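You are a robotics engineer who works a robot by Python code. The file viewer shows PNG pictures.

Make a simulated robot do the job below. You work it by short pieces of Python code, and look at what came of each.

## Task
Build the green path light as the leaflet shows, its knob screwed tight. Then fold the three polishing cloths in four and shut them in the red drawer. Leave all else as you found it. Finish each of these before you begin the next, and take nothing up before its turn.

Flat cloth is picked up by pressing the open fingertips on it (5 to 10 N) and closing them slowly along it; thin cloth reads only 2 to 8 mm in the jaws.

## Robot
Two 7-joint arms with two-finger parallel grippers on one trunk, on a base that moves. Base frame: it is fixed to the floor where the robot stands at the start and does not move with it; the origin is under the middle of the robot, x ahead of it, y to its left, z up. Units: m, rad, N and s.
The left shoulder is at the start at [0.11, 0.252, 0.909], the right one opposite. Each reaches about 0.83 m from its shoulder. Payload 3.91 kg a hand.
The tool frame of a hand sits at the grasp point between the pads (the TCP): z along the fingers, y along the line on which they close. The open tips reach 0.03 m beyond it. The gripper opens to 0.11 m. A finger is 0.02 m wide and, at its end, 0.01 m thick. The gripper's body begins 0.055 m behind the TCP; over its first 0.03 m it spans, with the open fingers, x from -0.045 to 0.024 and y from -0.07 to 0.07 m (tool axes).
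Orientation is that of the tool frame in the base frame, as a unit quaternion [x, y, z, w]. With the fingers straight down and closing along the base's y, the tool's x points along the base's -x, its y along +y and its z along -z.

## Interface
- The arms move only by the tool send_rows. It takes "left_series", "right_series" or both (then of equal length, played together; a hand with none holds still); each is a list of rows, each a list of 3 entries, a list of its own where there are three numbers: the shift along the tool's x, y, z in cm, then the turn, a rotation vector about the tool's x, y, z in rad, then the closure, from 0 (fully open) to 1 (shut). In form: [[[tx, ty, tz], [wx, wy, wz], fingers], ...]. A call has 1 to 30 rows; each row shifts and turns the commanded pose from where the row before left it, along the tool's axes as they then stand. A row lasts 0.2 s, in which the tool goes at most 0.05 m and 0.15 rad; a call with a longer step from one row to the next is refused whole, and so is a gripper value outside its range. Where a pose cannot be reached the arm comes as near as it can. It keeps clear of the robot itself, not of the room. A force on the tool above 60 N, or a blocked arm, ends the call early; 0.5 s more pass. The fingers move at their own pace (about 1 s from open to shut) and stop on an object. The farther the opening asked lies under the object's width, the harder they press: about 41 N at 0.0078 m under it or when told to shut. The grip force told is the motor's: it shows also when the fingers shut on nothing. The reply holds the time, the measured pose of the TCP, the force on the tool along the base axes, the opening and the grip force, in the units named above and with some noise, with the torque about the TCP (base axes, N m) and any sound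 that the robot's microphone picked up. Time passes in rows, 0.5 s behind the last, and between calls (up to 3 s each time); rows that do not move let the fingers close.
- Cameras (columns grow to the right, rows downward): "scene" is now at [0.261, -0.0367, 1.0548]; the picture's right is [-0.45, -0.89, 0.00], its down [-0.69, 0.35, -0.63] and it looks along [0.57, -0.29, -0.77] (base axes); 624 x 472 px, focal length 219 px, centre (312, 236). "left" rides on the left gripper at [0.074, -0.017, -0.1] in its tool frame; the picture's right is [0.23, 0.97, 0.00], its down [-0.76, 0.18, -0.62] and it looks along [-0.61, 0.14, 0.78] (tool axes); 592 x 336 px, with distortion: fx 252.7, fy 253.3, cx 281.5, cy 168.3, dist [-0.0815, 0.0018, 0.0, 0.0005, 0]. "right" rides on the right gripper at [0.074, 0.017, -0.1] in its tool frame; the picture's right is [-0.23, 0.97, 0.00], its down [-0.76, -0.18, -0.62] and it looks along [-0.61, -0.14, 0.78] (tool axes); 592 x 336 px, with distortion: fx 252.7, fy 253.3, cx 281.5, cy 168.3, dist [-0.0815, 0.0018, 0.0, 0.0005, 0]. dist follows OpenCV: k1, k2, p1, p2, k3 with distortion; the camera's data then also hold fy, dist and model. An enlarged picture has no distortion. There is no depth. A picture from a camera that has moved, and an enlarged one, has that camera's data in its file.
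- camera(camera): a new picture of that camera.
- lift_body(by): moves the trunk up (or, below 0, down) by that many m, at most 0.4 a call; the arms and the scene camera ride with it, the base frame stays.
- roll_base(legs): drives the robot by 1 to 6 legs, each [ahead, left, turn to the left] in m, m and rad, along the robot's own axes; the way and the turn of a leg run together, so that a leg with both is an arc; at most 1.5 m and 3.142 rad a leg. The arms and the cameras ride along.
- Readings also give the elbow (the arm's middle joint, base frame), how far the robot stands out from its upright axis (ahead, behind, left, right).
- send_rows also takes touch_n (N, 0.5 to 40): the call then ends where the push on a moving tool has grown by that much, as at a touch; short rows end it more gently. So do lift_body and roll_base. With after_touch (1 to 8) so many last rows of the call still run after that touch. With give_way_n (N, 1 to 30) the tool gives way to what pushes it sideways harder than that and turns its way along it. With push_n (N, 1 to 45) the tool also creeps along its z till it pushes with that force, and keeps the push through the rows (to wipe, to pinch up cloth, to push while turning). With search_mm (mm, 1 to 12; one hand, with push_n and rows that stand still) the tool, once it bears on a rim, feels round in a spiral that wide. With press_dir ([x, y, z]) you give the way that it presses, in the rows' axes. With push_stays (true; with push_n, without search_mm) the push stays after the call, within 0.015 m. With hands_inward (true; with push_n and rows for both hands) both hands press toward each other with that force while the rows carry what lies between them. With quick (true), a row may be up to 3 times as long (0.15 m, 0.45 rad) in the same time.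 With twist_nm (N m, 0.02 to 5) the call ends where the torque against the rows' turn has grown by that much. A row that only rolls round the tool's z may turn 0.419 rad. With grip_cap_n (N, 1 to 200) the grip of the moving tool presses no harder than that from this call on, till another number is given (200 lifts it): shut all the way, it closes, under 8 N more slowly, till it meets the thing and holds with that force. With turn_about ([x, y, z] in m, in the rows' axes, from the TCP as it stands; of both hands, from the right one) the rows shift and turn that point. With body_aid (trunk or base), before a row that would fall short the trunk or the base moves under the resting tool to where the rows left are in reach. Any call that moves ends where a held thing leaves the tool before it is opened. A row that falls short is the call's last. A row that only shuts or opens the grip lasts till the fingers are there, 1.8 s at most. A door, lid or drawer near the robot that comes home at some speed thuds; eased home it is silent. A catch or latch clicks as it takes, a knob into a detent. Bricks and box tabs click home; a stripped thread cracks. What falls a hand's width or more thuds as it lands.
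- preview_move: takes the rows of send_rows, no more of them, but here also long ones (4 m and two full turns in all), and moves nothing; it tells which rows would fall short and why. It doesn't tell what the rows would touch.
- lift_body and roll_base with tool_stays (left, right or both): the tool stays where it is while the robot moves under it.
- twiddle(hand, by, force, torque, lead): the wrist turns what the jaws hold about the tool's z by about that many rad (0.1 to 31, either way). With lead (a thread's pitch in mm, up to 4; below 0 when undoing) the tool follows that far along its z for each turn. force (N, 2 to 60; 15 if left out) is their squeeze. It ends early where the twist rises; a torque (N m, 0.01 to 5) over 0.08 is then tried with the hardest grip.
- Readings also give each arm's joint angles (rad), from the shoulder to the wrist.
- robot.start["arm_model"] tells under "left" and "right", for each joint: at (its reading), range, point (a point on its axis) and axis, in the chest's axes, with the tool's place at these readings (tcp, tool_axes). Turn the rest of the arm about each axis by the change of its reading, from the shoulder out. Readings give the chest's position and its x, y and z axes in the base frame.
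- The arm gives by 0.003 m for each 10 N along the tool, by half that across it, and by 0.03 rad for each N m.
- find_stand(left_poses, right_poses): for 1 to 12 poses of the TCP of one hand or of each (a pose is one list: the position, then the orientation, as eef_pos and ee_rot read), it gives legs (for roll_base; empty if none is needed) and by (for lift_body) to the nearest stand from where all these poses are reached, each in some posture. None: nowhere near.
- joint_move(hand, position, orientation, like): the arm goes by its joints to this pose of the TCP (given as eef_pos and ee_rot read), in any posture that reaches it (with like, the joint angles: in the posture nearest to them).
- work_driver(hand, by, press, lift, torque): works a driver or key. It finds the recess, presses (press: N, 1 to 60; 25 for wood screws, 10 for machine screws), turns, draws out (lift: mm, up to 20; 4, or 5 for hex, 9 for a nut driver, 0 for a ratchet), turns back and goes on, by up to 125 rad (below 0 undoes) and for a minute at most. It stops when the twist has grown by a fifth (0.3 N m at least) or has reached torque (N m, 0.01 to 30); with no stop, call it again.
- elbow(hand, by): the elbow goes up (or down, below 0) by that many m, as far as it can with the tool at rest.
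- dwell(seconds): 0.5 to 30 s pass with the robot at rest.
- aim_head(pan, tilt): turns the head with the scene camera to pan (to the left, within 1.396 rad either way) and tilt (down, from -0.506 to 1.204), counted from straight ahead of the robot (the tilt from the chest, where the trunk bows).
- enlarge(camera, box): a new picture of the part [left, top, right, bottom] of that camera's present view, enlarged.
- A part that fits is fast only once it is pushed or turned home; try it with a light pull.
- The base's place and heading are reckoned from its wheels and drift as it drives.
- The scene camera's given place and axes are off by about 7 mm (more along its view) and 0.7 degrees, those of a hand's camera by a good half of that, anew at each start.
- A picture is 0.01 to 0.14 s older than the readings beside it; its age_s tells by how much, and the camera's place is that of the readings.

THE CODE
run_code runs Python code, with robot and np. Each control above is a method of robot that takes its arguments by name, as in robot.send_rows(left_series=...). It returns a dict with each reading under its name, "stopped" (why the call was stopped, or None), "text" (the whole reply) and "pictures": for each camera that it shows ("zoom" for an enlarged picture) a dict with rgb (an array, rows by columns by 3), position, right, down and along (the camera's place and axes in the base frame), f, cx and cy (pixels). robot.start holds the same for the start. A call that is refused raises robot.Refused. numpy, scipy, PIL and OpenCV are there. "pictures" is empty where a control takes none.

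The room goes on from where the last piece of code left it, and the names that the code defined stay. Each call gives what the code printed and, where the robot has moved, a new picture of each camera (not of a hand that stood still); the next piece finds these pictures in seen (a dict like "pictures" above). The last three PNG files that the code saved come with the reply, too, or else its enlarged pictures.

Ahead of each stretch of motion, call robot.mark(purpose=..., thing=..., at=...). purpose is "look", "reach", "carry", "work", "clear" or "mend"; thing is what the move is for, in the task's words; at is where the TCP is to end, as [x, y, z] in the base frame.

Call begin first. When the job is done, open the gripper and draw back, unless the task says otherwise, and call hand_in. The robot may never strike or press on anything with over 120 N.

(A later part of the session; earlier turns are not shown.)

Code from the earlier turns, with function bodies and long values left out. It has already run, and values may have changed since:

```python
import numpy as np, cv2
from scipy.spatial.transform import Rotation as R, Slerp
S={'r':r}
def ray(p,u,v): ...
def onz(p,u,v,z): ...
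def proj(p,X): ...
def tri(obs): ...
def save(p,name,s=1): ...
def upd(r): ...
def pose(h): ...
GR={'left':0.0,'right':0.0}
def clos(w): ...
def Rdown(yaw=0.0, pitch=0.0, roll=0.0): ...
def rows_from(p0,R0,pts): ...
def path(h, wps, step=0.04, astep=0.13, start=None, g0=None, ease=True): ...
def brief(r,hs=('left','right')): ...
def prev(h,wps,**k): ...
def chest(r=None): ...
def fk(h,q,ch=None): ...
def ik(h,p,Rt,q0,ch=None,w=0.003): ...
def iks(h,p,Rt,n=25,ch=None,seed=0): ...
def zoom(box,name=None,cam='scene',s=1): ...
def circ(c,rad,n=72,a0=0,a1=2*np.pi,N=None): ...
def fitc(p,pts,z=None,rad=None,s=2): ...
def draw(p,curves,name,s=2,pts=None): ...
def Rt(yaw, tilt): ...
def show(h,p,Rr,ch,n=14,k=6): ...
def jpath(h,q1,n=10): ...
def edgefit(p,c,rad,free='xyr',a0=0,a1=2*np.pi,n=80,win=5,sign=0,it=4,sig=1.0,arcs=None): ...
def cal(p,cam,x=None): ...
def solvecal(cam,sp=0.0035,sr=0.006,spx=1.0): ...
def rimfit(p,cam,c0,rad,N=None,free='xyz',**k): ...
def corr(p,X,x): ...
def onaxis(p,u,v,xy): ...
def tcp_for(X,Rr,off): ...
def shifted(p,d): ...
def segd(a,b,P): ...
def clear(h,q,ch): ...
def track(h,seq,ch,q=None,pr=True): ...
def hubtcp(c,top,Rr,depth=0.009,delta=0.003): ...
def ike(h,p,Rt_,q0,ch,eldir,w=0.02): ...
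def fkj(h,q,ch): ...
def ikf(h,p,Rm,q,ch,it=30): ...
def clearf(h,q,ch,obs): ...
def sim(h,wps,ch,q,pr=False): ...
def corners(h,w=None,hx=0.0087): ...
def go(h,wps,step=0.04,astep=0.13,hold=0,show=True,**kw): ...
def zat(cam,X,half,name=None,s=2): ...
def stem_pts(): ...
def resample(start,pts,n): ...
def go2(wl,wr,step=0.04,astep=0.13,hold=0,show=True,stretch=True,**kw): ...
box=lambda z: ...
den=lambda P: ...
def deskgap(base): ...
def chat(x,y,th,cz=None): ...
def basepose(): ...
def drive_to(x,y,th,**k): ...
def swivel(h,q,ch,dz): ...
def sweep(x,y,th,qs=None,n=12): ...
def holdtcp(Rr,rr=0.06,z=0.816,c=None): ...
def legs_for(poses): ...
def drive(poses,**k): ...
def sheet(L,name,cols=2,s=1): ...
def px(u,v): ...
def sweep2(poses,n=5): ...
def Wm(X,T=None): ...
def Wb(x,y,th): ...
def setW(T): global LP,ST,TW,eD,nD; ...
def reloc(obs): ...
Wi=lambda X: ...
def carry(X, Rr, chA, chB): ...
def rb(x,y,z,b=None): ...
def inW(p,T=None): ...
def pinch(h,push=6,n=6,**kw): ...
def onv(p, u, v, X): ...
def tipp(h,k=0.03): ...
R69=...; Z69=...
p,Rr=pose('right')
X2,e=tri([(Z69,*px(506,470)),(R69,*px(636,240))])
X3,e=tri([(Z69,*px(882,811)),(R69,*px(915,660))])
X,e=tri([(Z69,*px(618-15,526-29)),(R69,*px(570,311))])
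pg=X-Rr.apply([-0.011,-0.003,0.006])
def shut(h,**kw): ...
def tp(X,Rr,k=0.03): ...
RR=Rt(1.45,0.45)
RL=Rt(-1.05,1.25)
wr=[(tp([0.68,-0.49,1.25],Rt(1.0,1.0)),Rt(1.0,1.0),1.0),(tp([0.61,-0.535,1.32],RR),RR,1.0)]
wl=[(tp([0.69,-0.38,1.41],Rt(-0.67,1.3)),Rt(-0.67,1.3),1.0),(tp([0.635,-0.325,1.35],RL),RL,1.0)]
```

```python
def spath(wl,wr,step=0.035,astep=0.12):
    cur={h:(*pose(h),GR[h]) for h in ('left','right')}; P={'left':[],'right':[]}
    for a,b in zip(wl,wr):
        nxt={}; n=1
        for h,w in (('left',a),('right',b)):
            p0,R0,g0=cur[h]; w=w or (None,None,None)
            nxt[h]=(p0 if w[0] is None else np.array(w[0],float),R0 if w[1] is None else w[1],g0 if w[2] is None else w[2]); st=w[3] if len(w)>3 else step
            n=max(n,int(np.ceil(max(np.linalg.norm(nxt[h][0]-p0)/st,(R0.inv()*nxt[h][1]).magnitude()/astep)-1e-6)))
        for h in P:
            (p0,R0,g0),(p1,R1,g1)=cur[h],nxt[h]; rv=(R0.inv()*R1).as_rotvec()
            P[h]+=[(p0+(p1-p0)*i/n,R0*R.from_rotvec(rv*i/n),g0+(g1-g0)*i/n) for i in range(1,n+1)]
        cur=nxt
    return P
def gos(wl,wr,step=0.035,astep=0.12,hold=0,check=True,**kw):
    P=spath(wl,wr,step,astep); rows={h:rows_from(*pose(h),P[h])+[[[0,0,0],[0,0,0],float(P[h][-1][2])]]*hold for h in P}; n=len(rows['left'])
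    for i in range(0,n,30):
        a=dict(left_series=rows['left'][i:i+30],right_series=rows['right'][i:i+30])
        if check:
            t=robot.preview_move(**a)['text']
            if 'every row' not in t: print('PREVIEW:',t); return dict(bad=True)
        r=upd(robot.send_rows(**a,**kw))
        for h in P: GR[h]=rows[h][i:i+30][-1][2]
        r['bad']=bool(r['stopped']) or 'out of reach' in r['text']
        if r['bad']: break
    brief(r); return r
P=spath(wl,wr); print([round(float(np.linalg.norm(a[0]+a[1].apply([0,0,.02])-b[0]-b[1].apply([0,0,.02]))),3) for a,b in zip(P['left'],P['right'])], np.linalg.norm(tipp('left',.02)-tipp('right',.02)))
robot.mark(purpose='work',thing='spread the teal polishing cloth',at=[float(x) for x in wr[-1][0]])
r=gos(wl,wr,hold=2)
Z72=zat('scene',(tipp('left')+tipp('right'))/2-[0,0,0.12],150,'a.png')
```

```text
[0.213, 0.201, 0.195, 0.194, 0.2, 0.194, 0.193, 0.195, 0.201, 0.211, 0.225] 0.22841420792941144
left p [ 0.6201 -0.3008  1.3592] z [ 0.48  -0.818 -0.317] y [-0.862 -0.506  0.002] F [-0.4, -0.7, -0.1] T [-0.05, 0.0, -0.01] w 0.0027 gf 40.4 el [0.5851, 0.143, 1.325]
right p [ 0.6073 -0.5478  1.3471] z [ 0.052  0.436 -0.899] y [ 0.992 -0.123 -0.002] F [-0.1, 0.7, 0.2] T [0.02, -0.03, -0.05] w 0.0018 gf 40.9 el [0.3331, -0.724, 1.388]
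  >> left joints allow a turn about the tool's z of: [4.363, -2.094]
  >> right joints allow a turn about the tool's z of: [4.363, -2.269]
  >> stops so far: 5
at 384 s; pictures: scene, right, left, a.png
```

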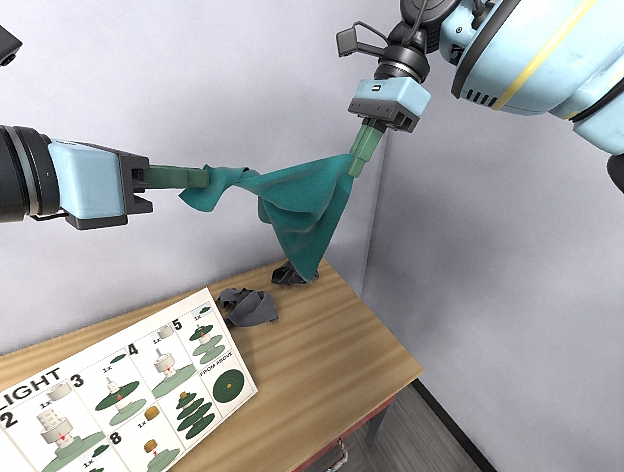

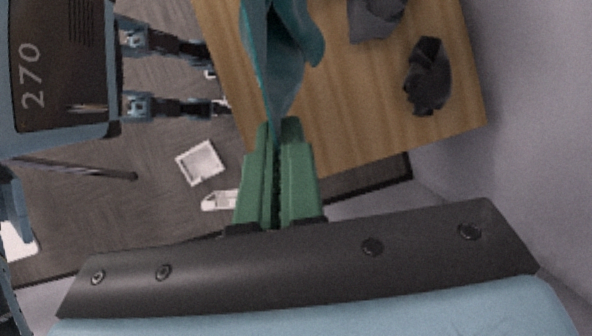

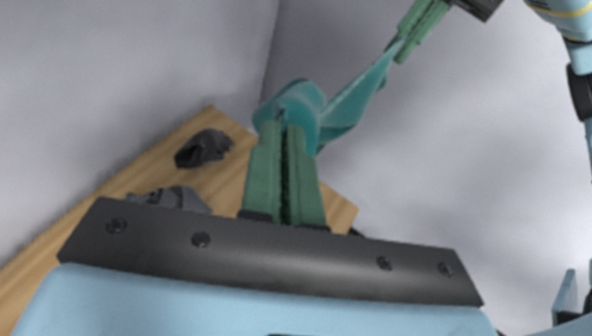

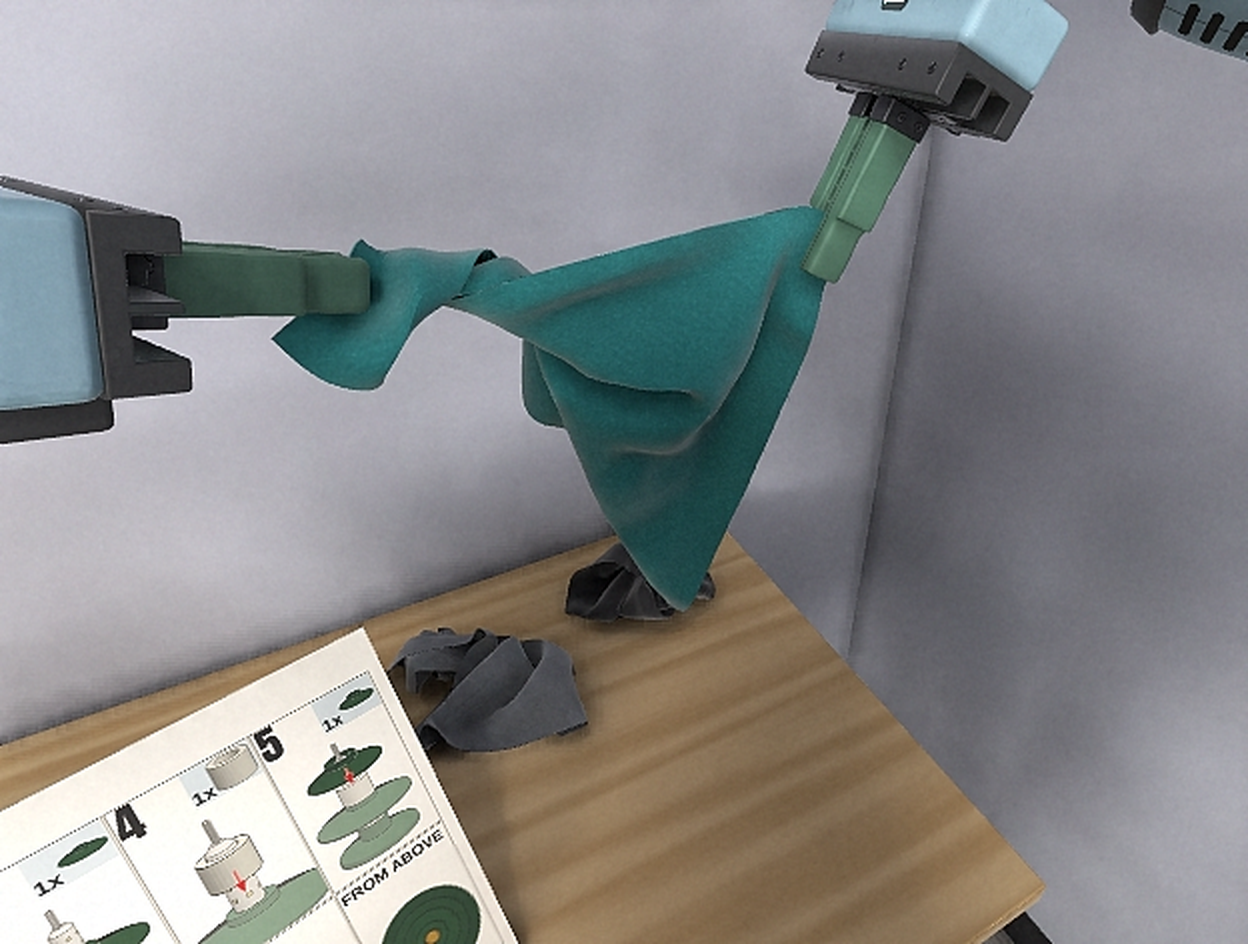

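```python
pl,Rl=pose('left'); pr_,Rr=pose('right')
robot.mark(purpose='work',thing='let the teal polishing cloth hang from one corner',at=[0.62,-0.55,1.43])
RR=Rt(1.6,0.6)
wl=[(pl,Rl,clos(0.025)),(pl+[0,0.005,0],Rl,clos(0.04)),(pl-Rl.apply([0,0,0.02])+[0.01,0,0],Rl,clos(0.04)),(pl+[0.0,0.0,-0.1],Rt(-1.1,1.35),clos(0.04))]
wr=[None,None,(pr_+[0,-0.02,0.02],Rr,1.0),(tp([0.62,-0.54,1.41],RR),RR,1.0)]
r=gos(wl,wr,hold=4)
if not r['bad']:
    print(r['left_joint angles'],r['right_joint angles'])
    Z73=zat('scene',tipp('right')-[0,0,0.2],130,'a.png')
```

```text
PREVIEW: left hand would fall short: row 7 (row 7: joint 4 at its end (1 is at the shoulder); short by 0.027 m and 0.035 rad; the last pose is in reach with the trunk moved by -0.15 m; with body_aid the robot looks for a place from which the rows are in reach)
at 384 s; pictures: scene
```

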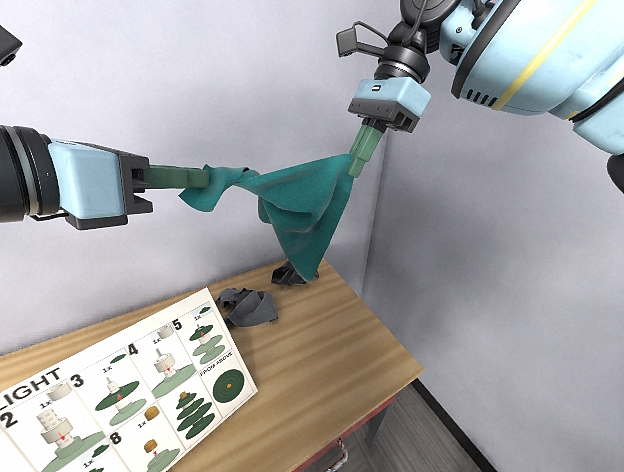

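```python
wl=[(pl,Rl,clos(0.025)),(pl+[0.003,0.003,0],Rl,clos(0.04)),(pl-Rl.apply([0,0,0.01])+[0.02,0.01,0],Rl,clos(0.04)),([0.665,-0.33,1.24],Rt(-1.15,1.35),clos(0.04))]
r=gos(wl,wr,hold=4)
if not r['bad']:
    print(r['left_joint angles'],r['right_joint angles'])
    Z73=zat('scene',tipp('right')-[0,0,0.2],130,'a.png')
```

```text
left p [ 0.6643 -0.3297  1.24  ] z [ 0.39  -0.894 -0.221] y [-0.917 -0.4    0.001] F [-0.2, 0.2, -0.1] T [-0.02, -0.01, -0.02] w 0.0396 gf 0.0 el [0.5929, 0.1461, 1.244]
right p [ 0.6214 -0.5575  1.4348] z [-0.018  0.563 -0.826] y [ 1.     0.03  -0.001] F [-0.2, -0.5, 0.0] T [0.03, -0.04, -0.06] w 0.0018 gf 41.3 el [0.3671, -0.6551, 1.421]
  >> left joints allow a turn about the tool's z of: [4.538, -3.316]
  >> right joints allow a turn about the tool's z of: [4.363, -1.745]
  >> stops so far: 5
[1.667, 1.052, -1.381, 2.342, -2.491, 0.616, 1.016] [2.26, 0.236, -1.398, 0.63, -0.81, 2.014, -1.18]
at 387 s; pictures: scene, right, left, a.png
```

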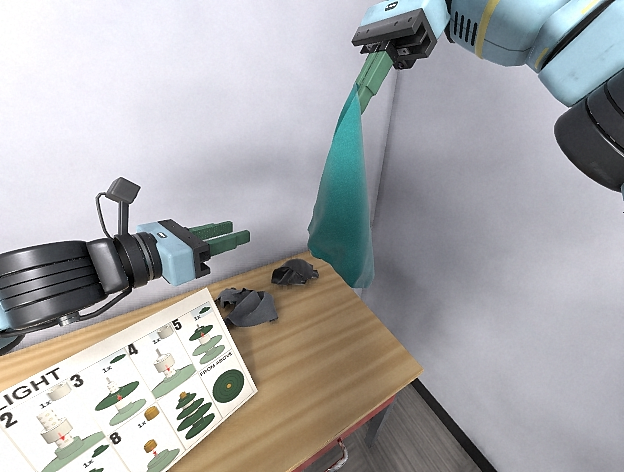

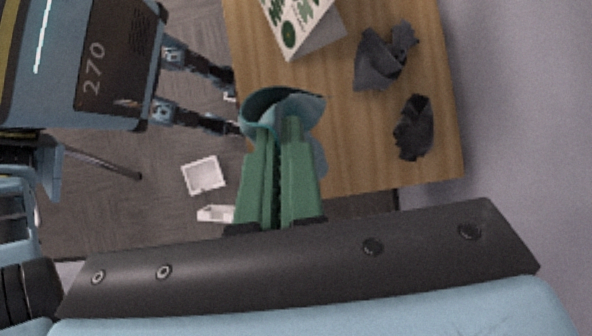

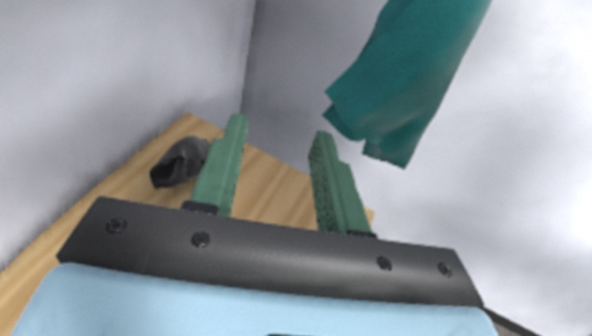

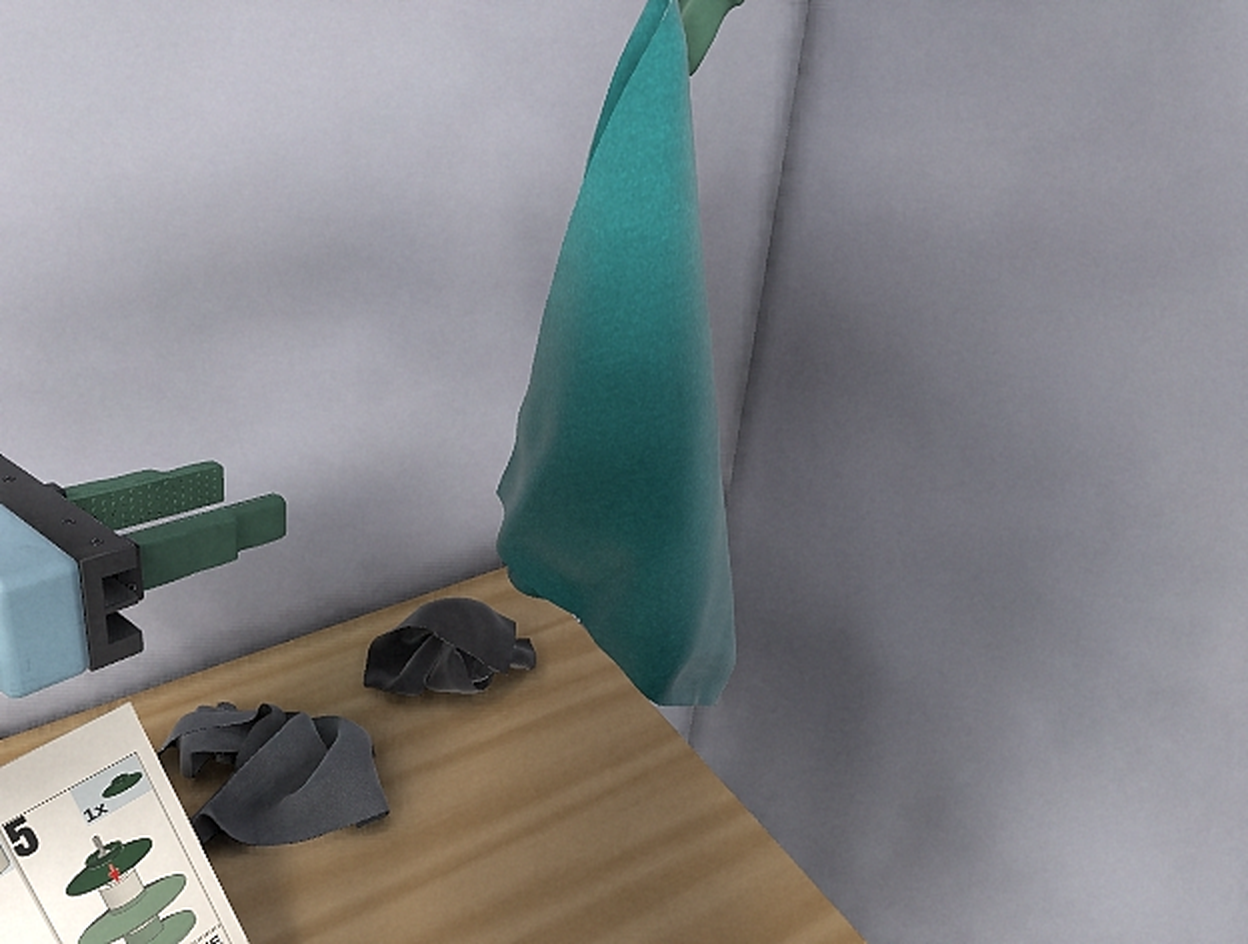

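```python
Xc=tipp('right')+[0.03,0.0,-0.27]
L73=zat('left',Xc+[0,0,0.03],90,'a.png'); R73=zat('right',Xc,55,'b.png'); Z73b=zat('scene',Xc,55,'c.png')
```

```text
at 391 s; pictures: a.png, b.png, c.png
```

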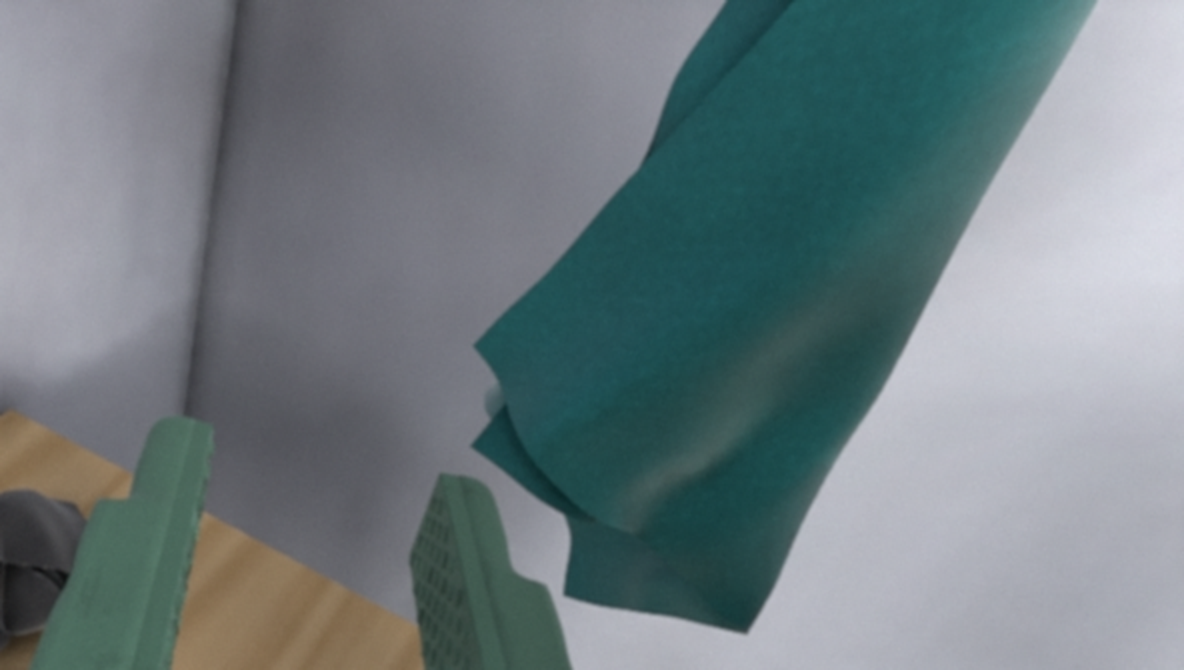

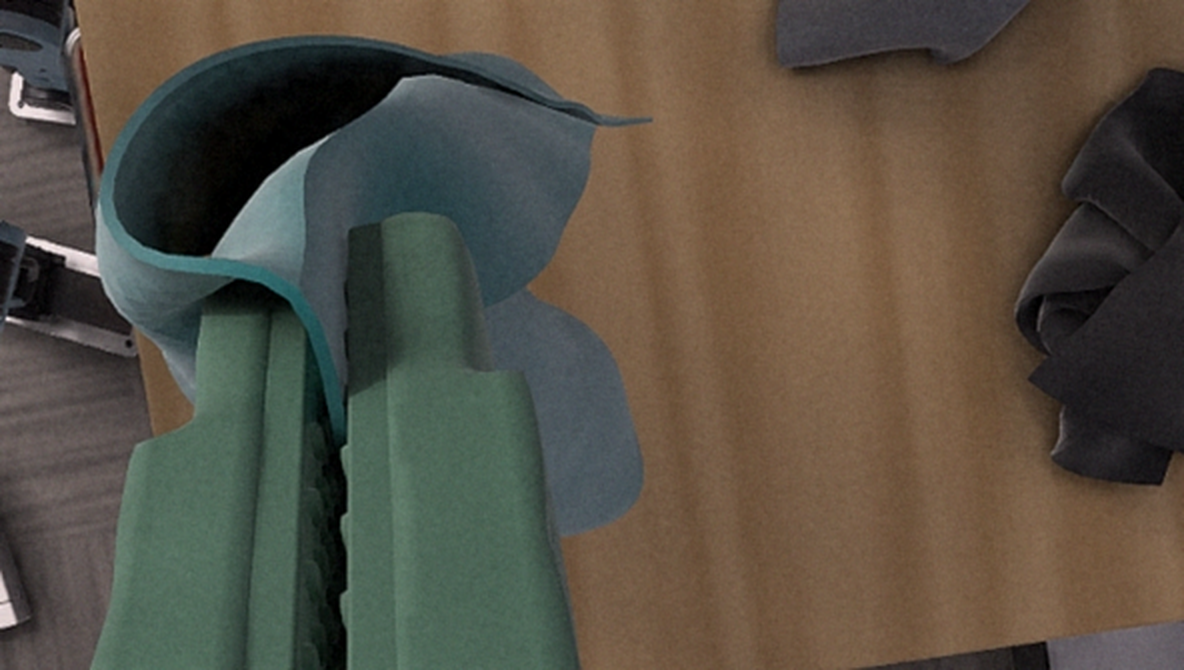

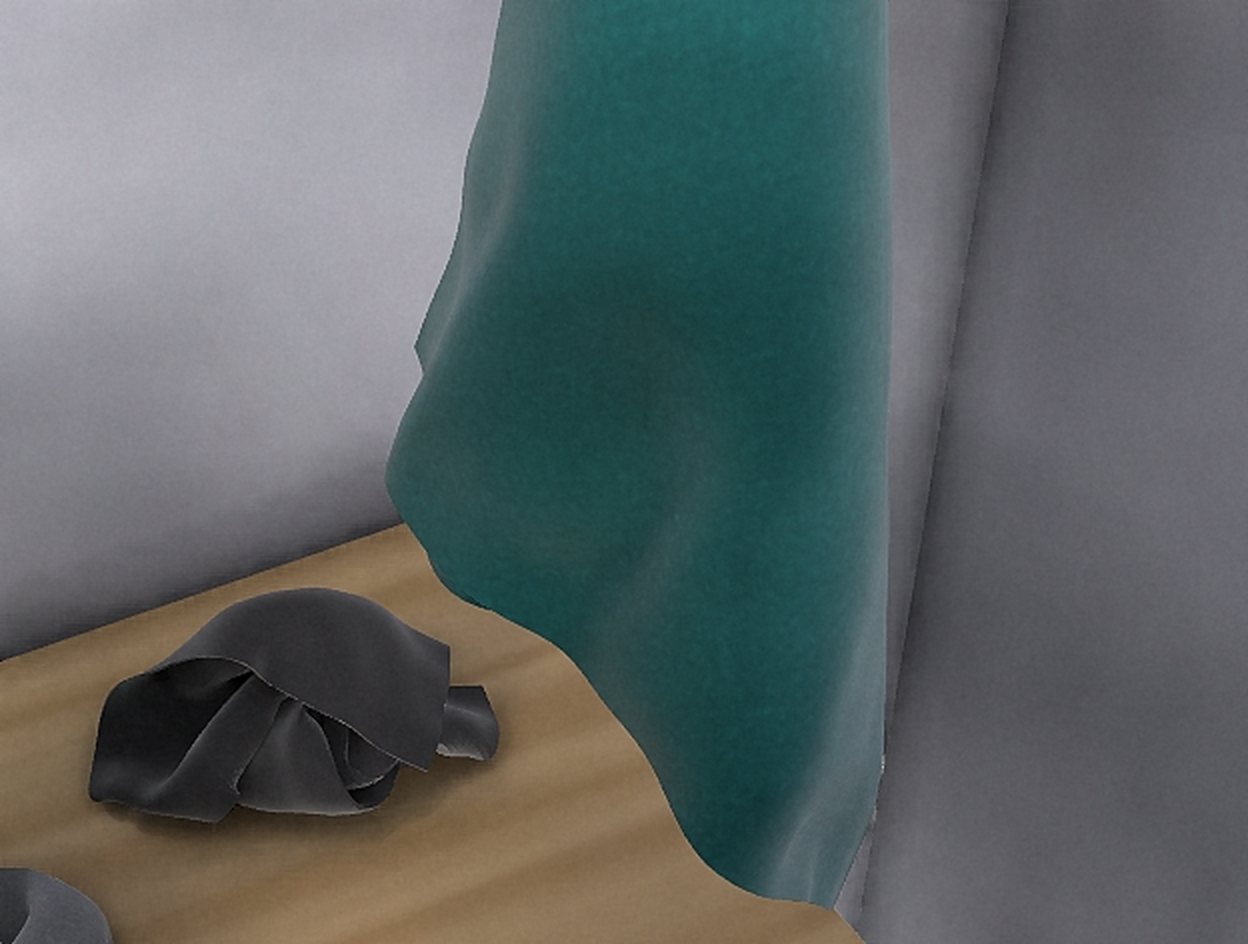

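```python
A,e=tri([(L73,*px(474,347)),(R73,*px(652,120)),(Z73b,*px(415,347))]); print(A,e,A-tipp('right'),np.linalg.norm(A-tipp('right',0.006)))
Cc,e=tri([(L73,*px(471,445)),(R73,*px(595,135))]); print(Cc,e)
for yaw,tl in [(3.0,-0.55),(3.0,-0.35),(3.3,-0.55)]:
    RR=Rt(yaw,tl); w=[(tp([0.66,-0.545,1.41],RR),RR,1.0)]
    q2,o=sim('right',w,chest(),S['r']['right_joint angles']); print(np.round(o,3),q2.round(2),fkj('right',q2,chest())[2][[3,5]].round(2).tolist()); x=prev('right',w)
```

```text
[ 0.6735 -0.4924  1.1873] [0.0052, 0.0013, 0.0045] [ 0.0526  0.0482 -0.2227] 0.2556050833382971
[ 0.6617 -0.4892  1.16  ] [0.0014, 0.0014]
[0.    0.    0.968 0.477] [ 2.49  0.37 -1.63  1.29 -1.31  1.54 -2.42] [[0.31, -0.68, 1.47], [0.55, -0.53, 1.6]]
every row is in reach
[0.    0.    0.968 0.482] [ 2.63  0.19 -2.    1.01 -0.89  1.57 -2.66] [[0.31, -0.62, 1.5], [0.59, -0.53, 1.62]]
every row is in reach
[0.    0.    0.968 0.488] [ 2.41  0.42 -1.53  1.28 -1.27  1.52 -2.74] [[0.31, -0.7, 1.45], [0.55, -0.56, 1.6]]
every row is in reach
at 392 s; pictures: scene
```

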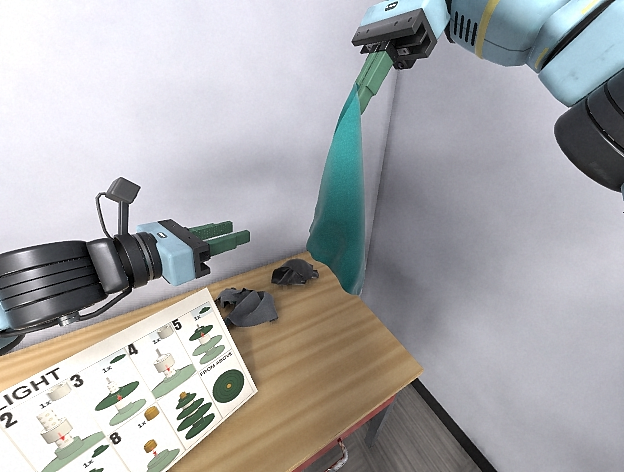

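```python
RR=Rt(3.0,-0.55)
robot.mark(purpose='work',thing='turn the teal cloth so a corner faces the left hand',at=[0.645,-0.543,1.435])
r=gos([([0.665,-0.33,1.20],Rt(-1.2,1.4),clos(0.04))],[(tp([0.66,-0.545,1.42],RR),RR,1.0)],hold=5)
Xc=tipp('right')+[-0.02,0.03,-0.26]
L74=zat('left',Xc+[0,0,0.03],90,'a.png'); R74=zat('right',Xc,70,'b.png'); Z74=zat('scene',Xc,70,'c.png')
```

```text
left p [ 0.6654 -0.3307  1.2003] z [ 0.363 -0.916 -0.169] y [-0.93  -0.368 -0.001] F [-0.4, 0.2, -0.2] T [-0.01, -0.01, 0.0] w 0.0396 gf 0.1 el [0.586, 0.15, 1.1951]
right p [ 0.6445 -0.5424  1.445 ] z [ 0.516 -0.07  -0.854] y [0.142 0.99  0.005] F [-0.4, -0.5, -0.2] T [0.08, -0.06, -0.01] w 0.0018 gf 40.9 el [0.3092, -0.6731, 1.4707]
  >> left joints allow a turn about the tool's z of: [4.189, -3.316]
  >> right joints allow a turn about the tool's z of: [5.76, -0.524]
  >> stops so far: 5
at 397 s; pictures: scene, right, left, a.png, b.png, c.png
```

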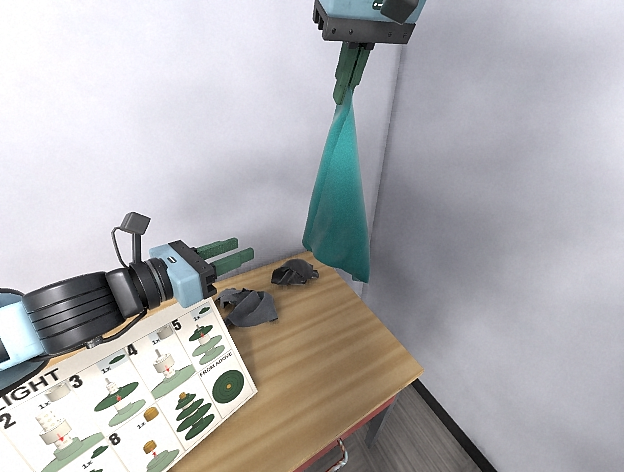

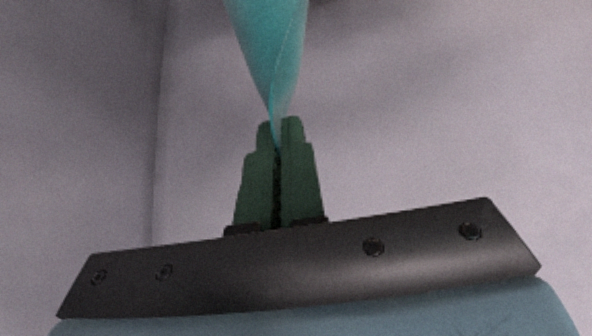

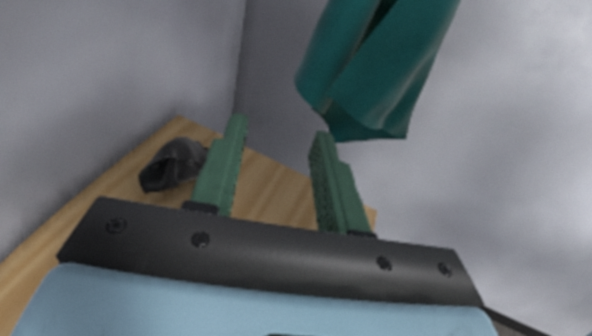

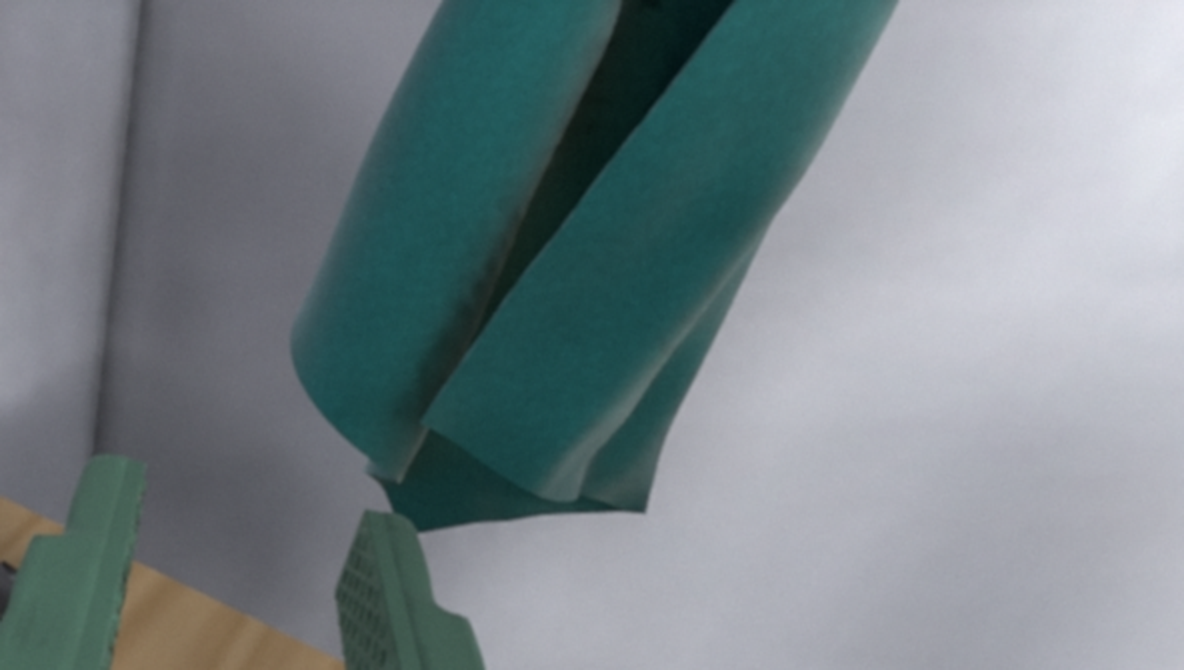

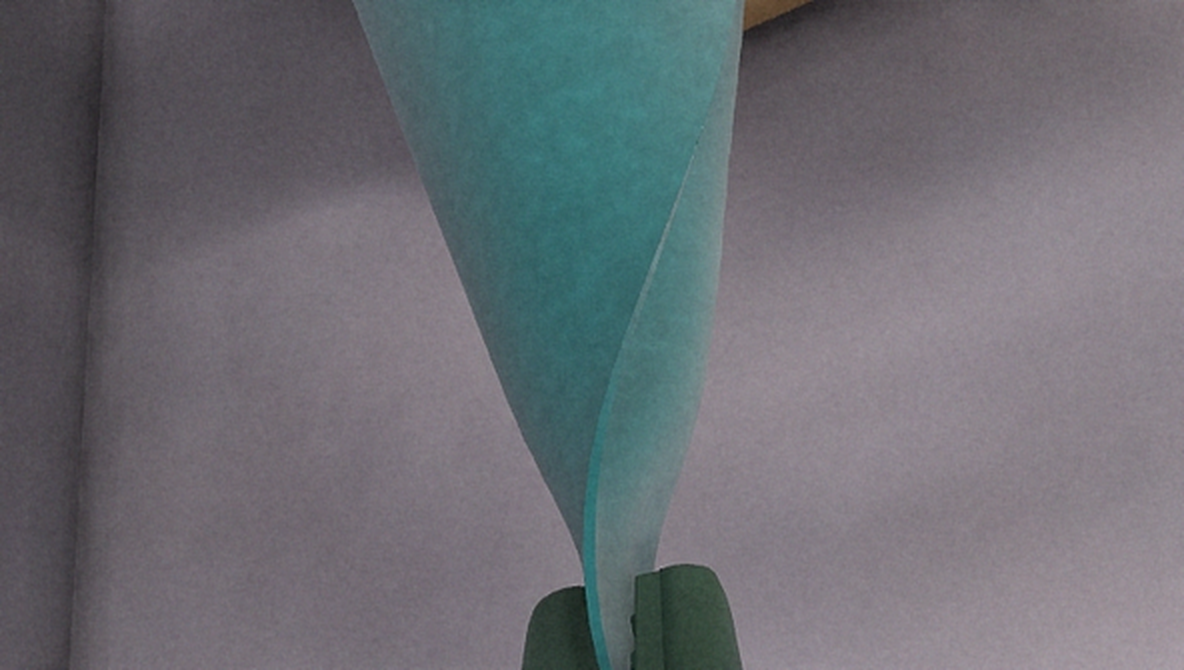

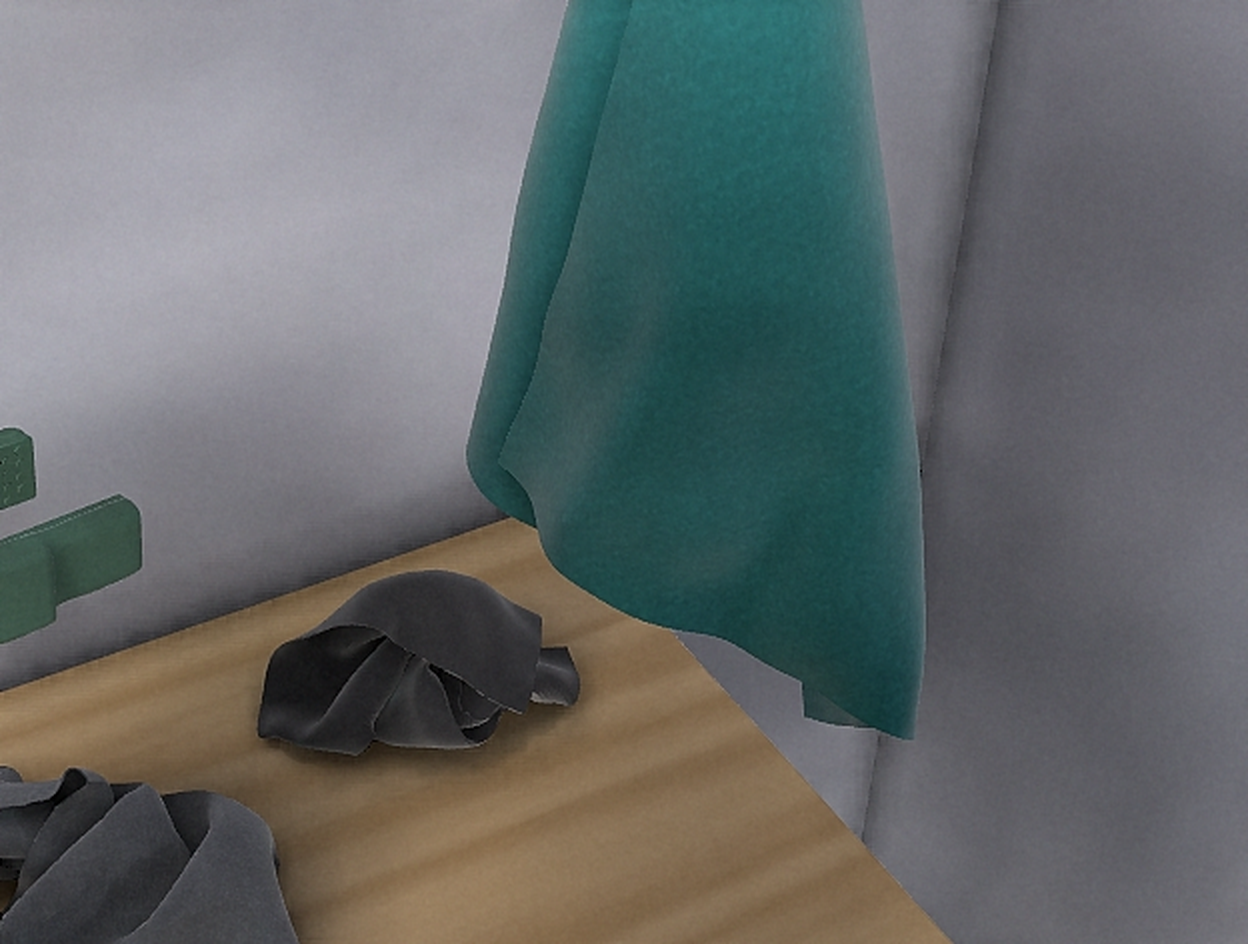

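```python
A,e=tri([(L74,*px(420,422)),(Z74,*px(500,458))]); print(A,e)
print(tri([(L74,*px(555,499)),(Z74,*px(548,565))]))
print(tri([(L74,*px(292,345)),(Z74,*px(470,465))]))
L75=zat('left',A,50,'a.png'); Z75=zat('scene',A,32,'b.png')
print('left tips in head',(proj(Z74,corners('left'))*2).round(0).tolist())
print(proj(L75,A)*2,proj(Z75,A)*2)
```

```text
[ 0.6603 -0.4792  1.1636] [0.0013, 0.0013]
(array([ 0.6124, -0.4714,  1.1614]), [0.0003, 0.0003])
(array([ 0.7028, -0.4889,  1.1495]), [0.0143, 0.0143])
left tips in head [[32.0, 406.0], [35.0, 461.0], [116.0, 461.0], [118.0, 517.0]]
[[579.3021 352.0329]] [[630.3525 479.3168]]
at 401 s; pictures: a.png, b.png
```

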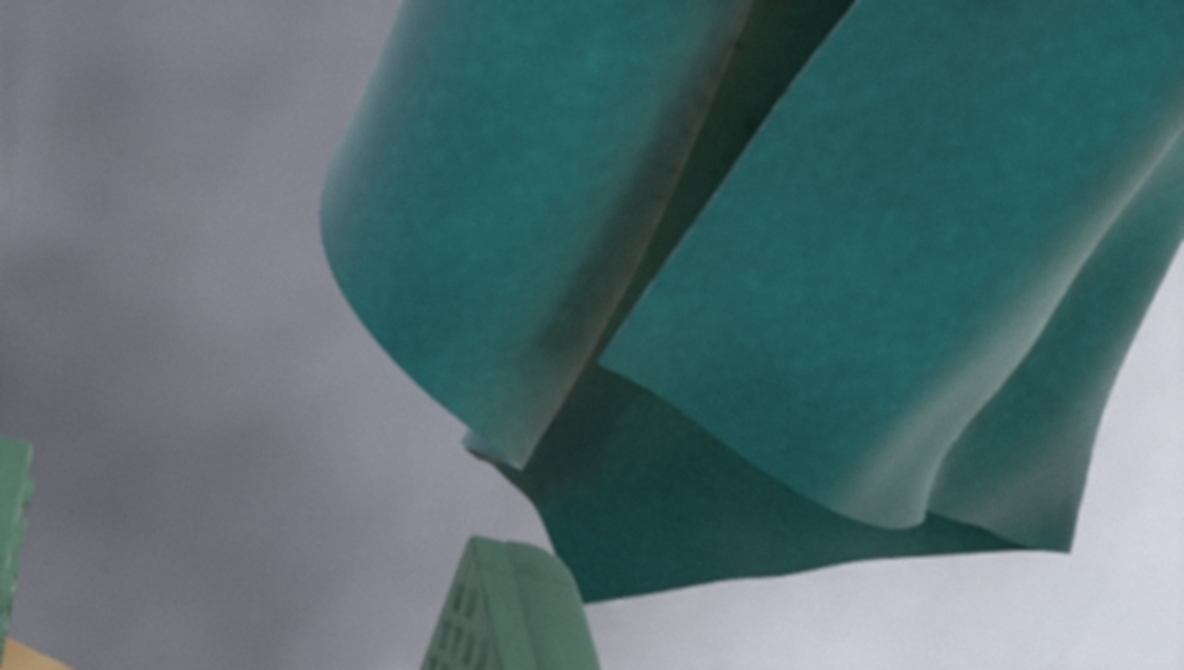

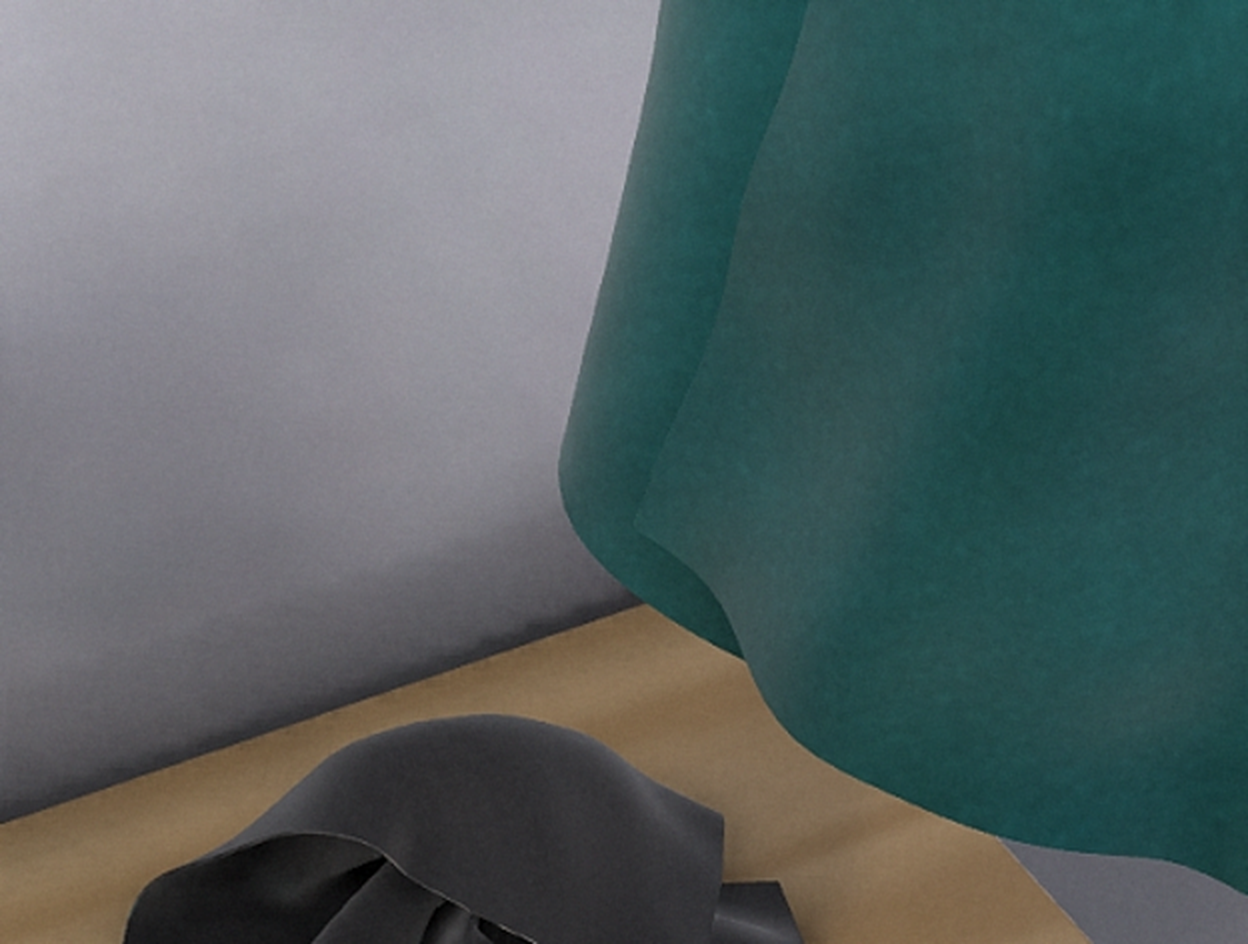

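```python
RR=Rt(3.35,-0.5); TR=np.array([0.60,-0.54,1.44]); An=TR+R.from_euler('z',0.35).apply(A-[0,0,0.003]-tipp('right')); print(An)
RL=Rt(-2.2,1.5); pL=An+[0,0,0.011]-RL.apply([0,0,0.03+0.065])
wl=[([0.675,-0.345,1.215],Rt(-1.7,1.45),clos(0.04)),(pL,RL,clos(0.04))]; wr=[None,(tp(TR,RR),RR,1.0)]
for h,w in (('left',wl+[(pL+RL.apply([0,0,0.09]),RL,1)]),('right',wr[1:])):
    q2,o=sim(h,w,chest(),S['r'][h+'_joint angles']); print(h,np.round(o,3),q2.round(2),fkj(h,q2,chest())[2][[3,5]].round(2).tolist())
```

```text
[ 0.5779 -0.4786  1.1812]
left [0.    0.103 0.24  0.078] [ 2.16  0.35 -2.31  1.66 -2.29 -0.88  0.86] [[0.63, -0.06, 1.36], [0.69, -0.32, 1.21]]
right [0.    0.268 0.967 0.5  ] [ 2.5   0.48 -1.5   1.35 -1.15  1.63 -2.73] [[0.28, -0.71, 1.47], [0.5, -0.56, 1.63]]
at 401 s; pictures: none, as the robot has not moved
```

```python
for t1,t2 in [(1.1,1.4),(1.0,1.3),(1.1,1.5)]:
    RL=Rt(-2.2,t2); pL=An+[0,0,0.011]-RL.apply([0,0,0.03+0.065])
    wl=[([0.67,-0.345,1.215],Rt(-1.45,t1),clos(0.04)),([0.645,-0.375,1.215],Rt(-1.9,t1+0.05),clos(0.04)),(pL,RL,clos(0.04))]
    q2,o=sim('left',wl+[(pL+RL.apply([0,0,0.09]),RL,1)],chest(),S['r']['left_joint angles']); print(np.round(o,3),q2.round(2),fkj('left',q2,chest())[2][[3,5]].round(2).tolist())
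print(S['r']['left_joint angles'])
```

```text
[0.    0.239 0.256 0.058] [ 1.48  0.51 -1.29  1.67 -0.65  0.78 -1.14] [[0.64, -0.02, 1.18], [0.69, -0.32, 1.23]]
[0.    0.226 0.253 0.074] [ 1.54  0.5  -1.32  1.67 -0.74  0.81 -1.03] [[0.64, -0.02, 1.2], [0.69, -0.33, 1.24]]
[0.    0.239 0.256 0.04 ] [ 1.4   0.5  -1.24  1.66 -0.59  0.77 -1.22] [[0.63, -0.02, 1.16], [0.69, -0.32, 1.21]]
[1.395, 1.052, -1.246, 2.334, -2.655, 0.531, 0.984]
at 401 s; pictures: none, as the robot has not moved
```

```python
RL=Rt(-2.2,1.38); pL=An+[0,0,0.014]-RL.apply([0,0,0.03+0.065])
wl=[([0.67,-0.34,1.215],Rt(-1.45,1.1),clos(0.04)),([0.65,-0.37,1.215],Rt(-1.9,1.15),clos(0.04)),(pL,RL,clos(0.04))]
p0,R0=pose('right'); pe=tp(TR,RR); rv=(R0.inv()*RR).as_rotvec()
wr=[(p0+(pe-p0)*f,R0*R.from_rotvec(rv*f),1.0) for f in (0.45,0.9,1.0)]
robot.mark(purpose='reach',thing='second corner of the teal polishing cloth',at=[float(x) for x in An])
r=gos(wl,wr,hold=6)
print(r['left_joint angles'])
L76=zat('left',An,80,'a.png'); Z76=zat('scene',An,55,'b.png')
```

```text
left p [ 0.6325 -0.403   1.2132] z [-0.582 -0.792 -0.184] y [-0.806  0.592 -0.002] F [-0.3, 0.2, -0.2] T [0.0, 0.0, 0.02] w 0.0396 gf 0.1 el [0.6339, 0.0279, 1.181]
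right p [ 0.5856 -0.5439  1.4662] z [ 0.474  0.099 -0.875] y [-0.211  0.978 -0.003] F [-0.5, -0.4, -0.1] T [0.04, -0.04, -0.04] w 0.0018 gf 41.4 el [0.2811, -0.7069, 1.4639]
  >> left joints allow a turn about the tool's z of: [2.094, -5.061]
  >> right joints allow a turn about the tool's z of: [5.934, -0.175]
  >> stops so far: 5
[1.442, 0.653, -1.154, 1.641, -0.621, 0.995, -1.147]
at 405 s; pictures: scene, right, left, a.png, b.png
```

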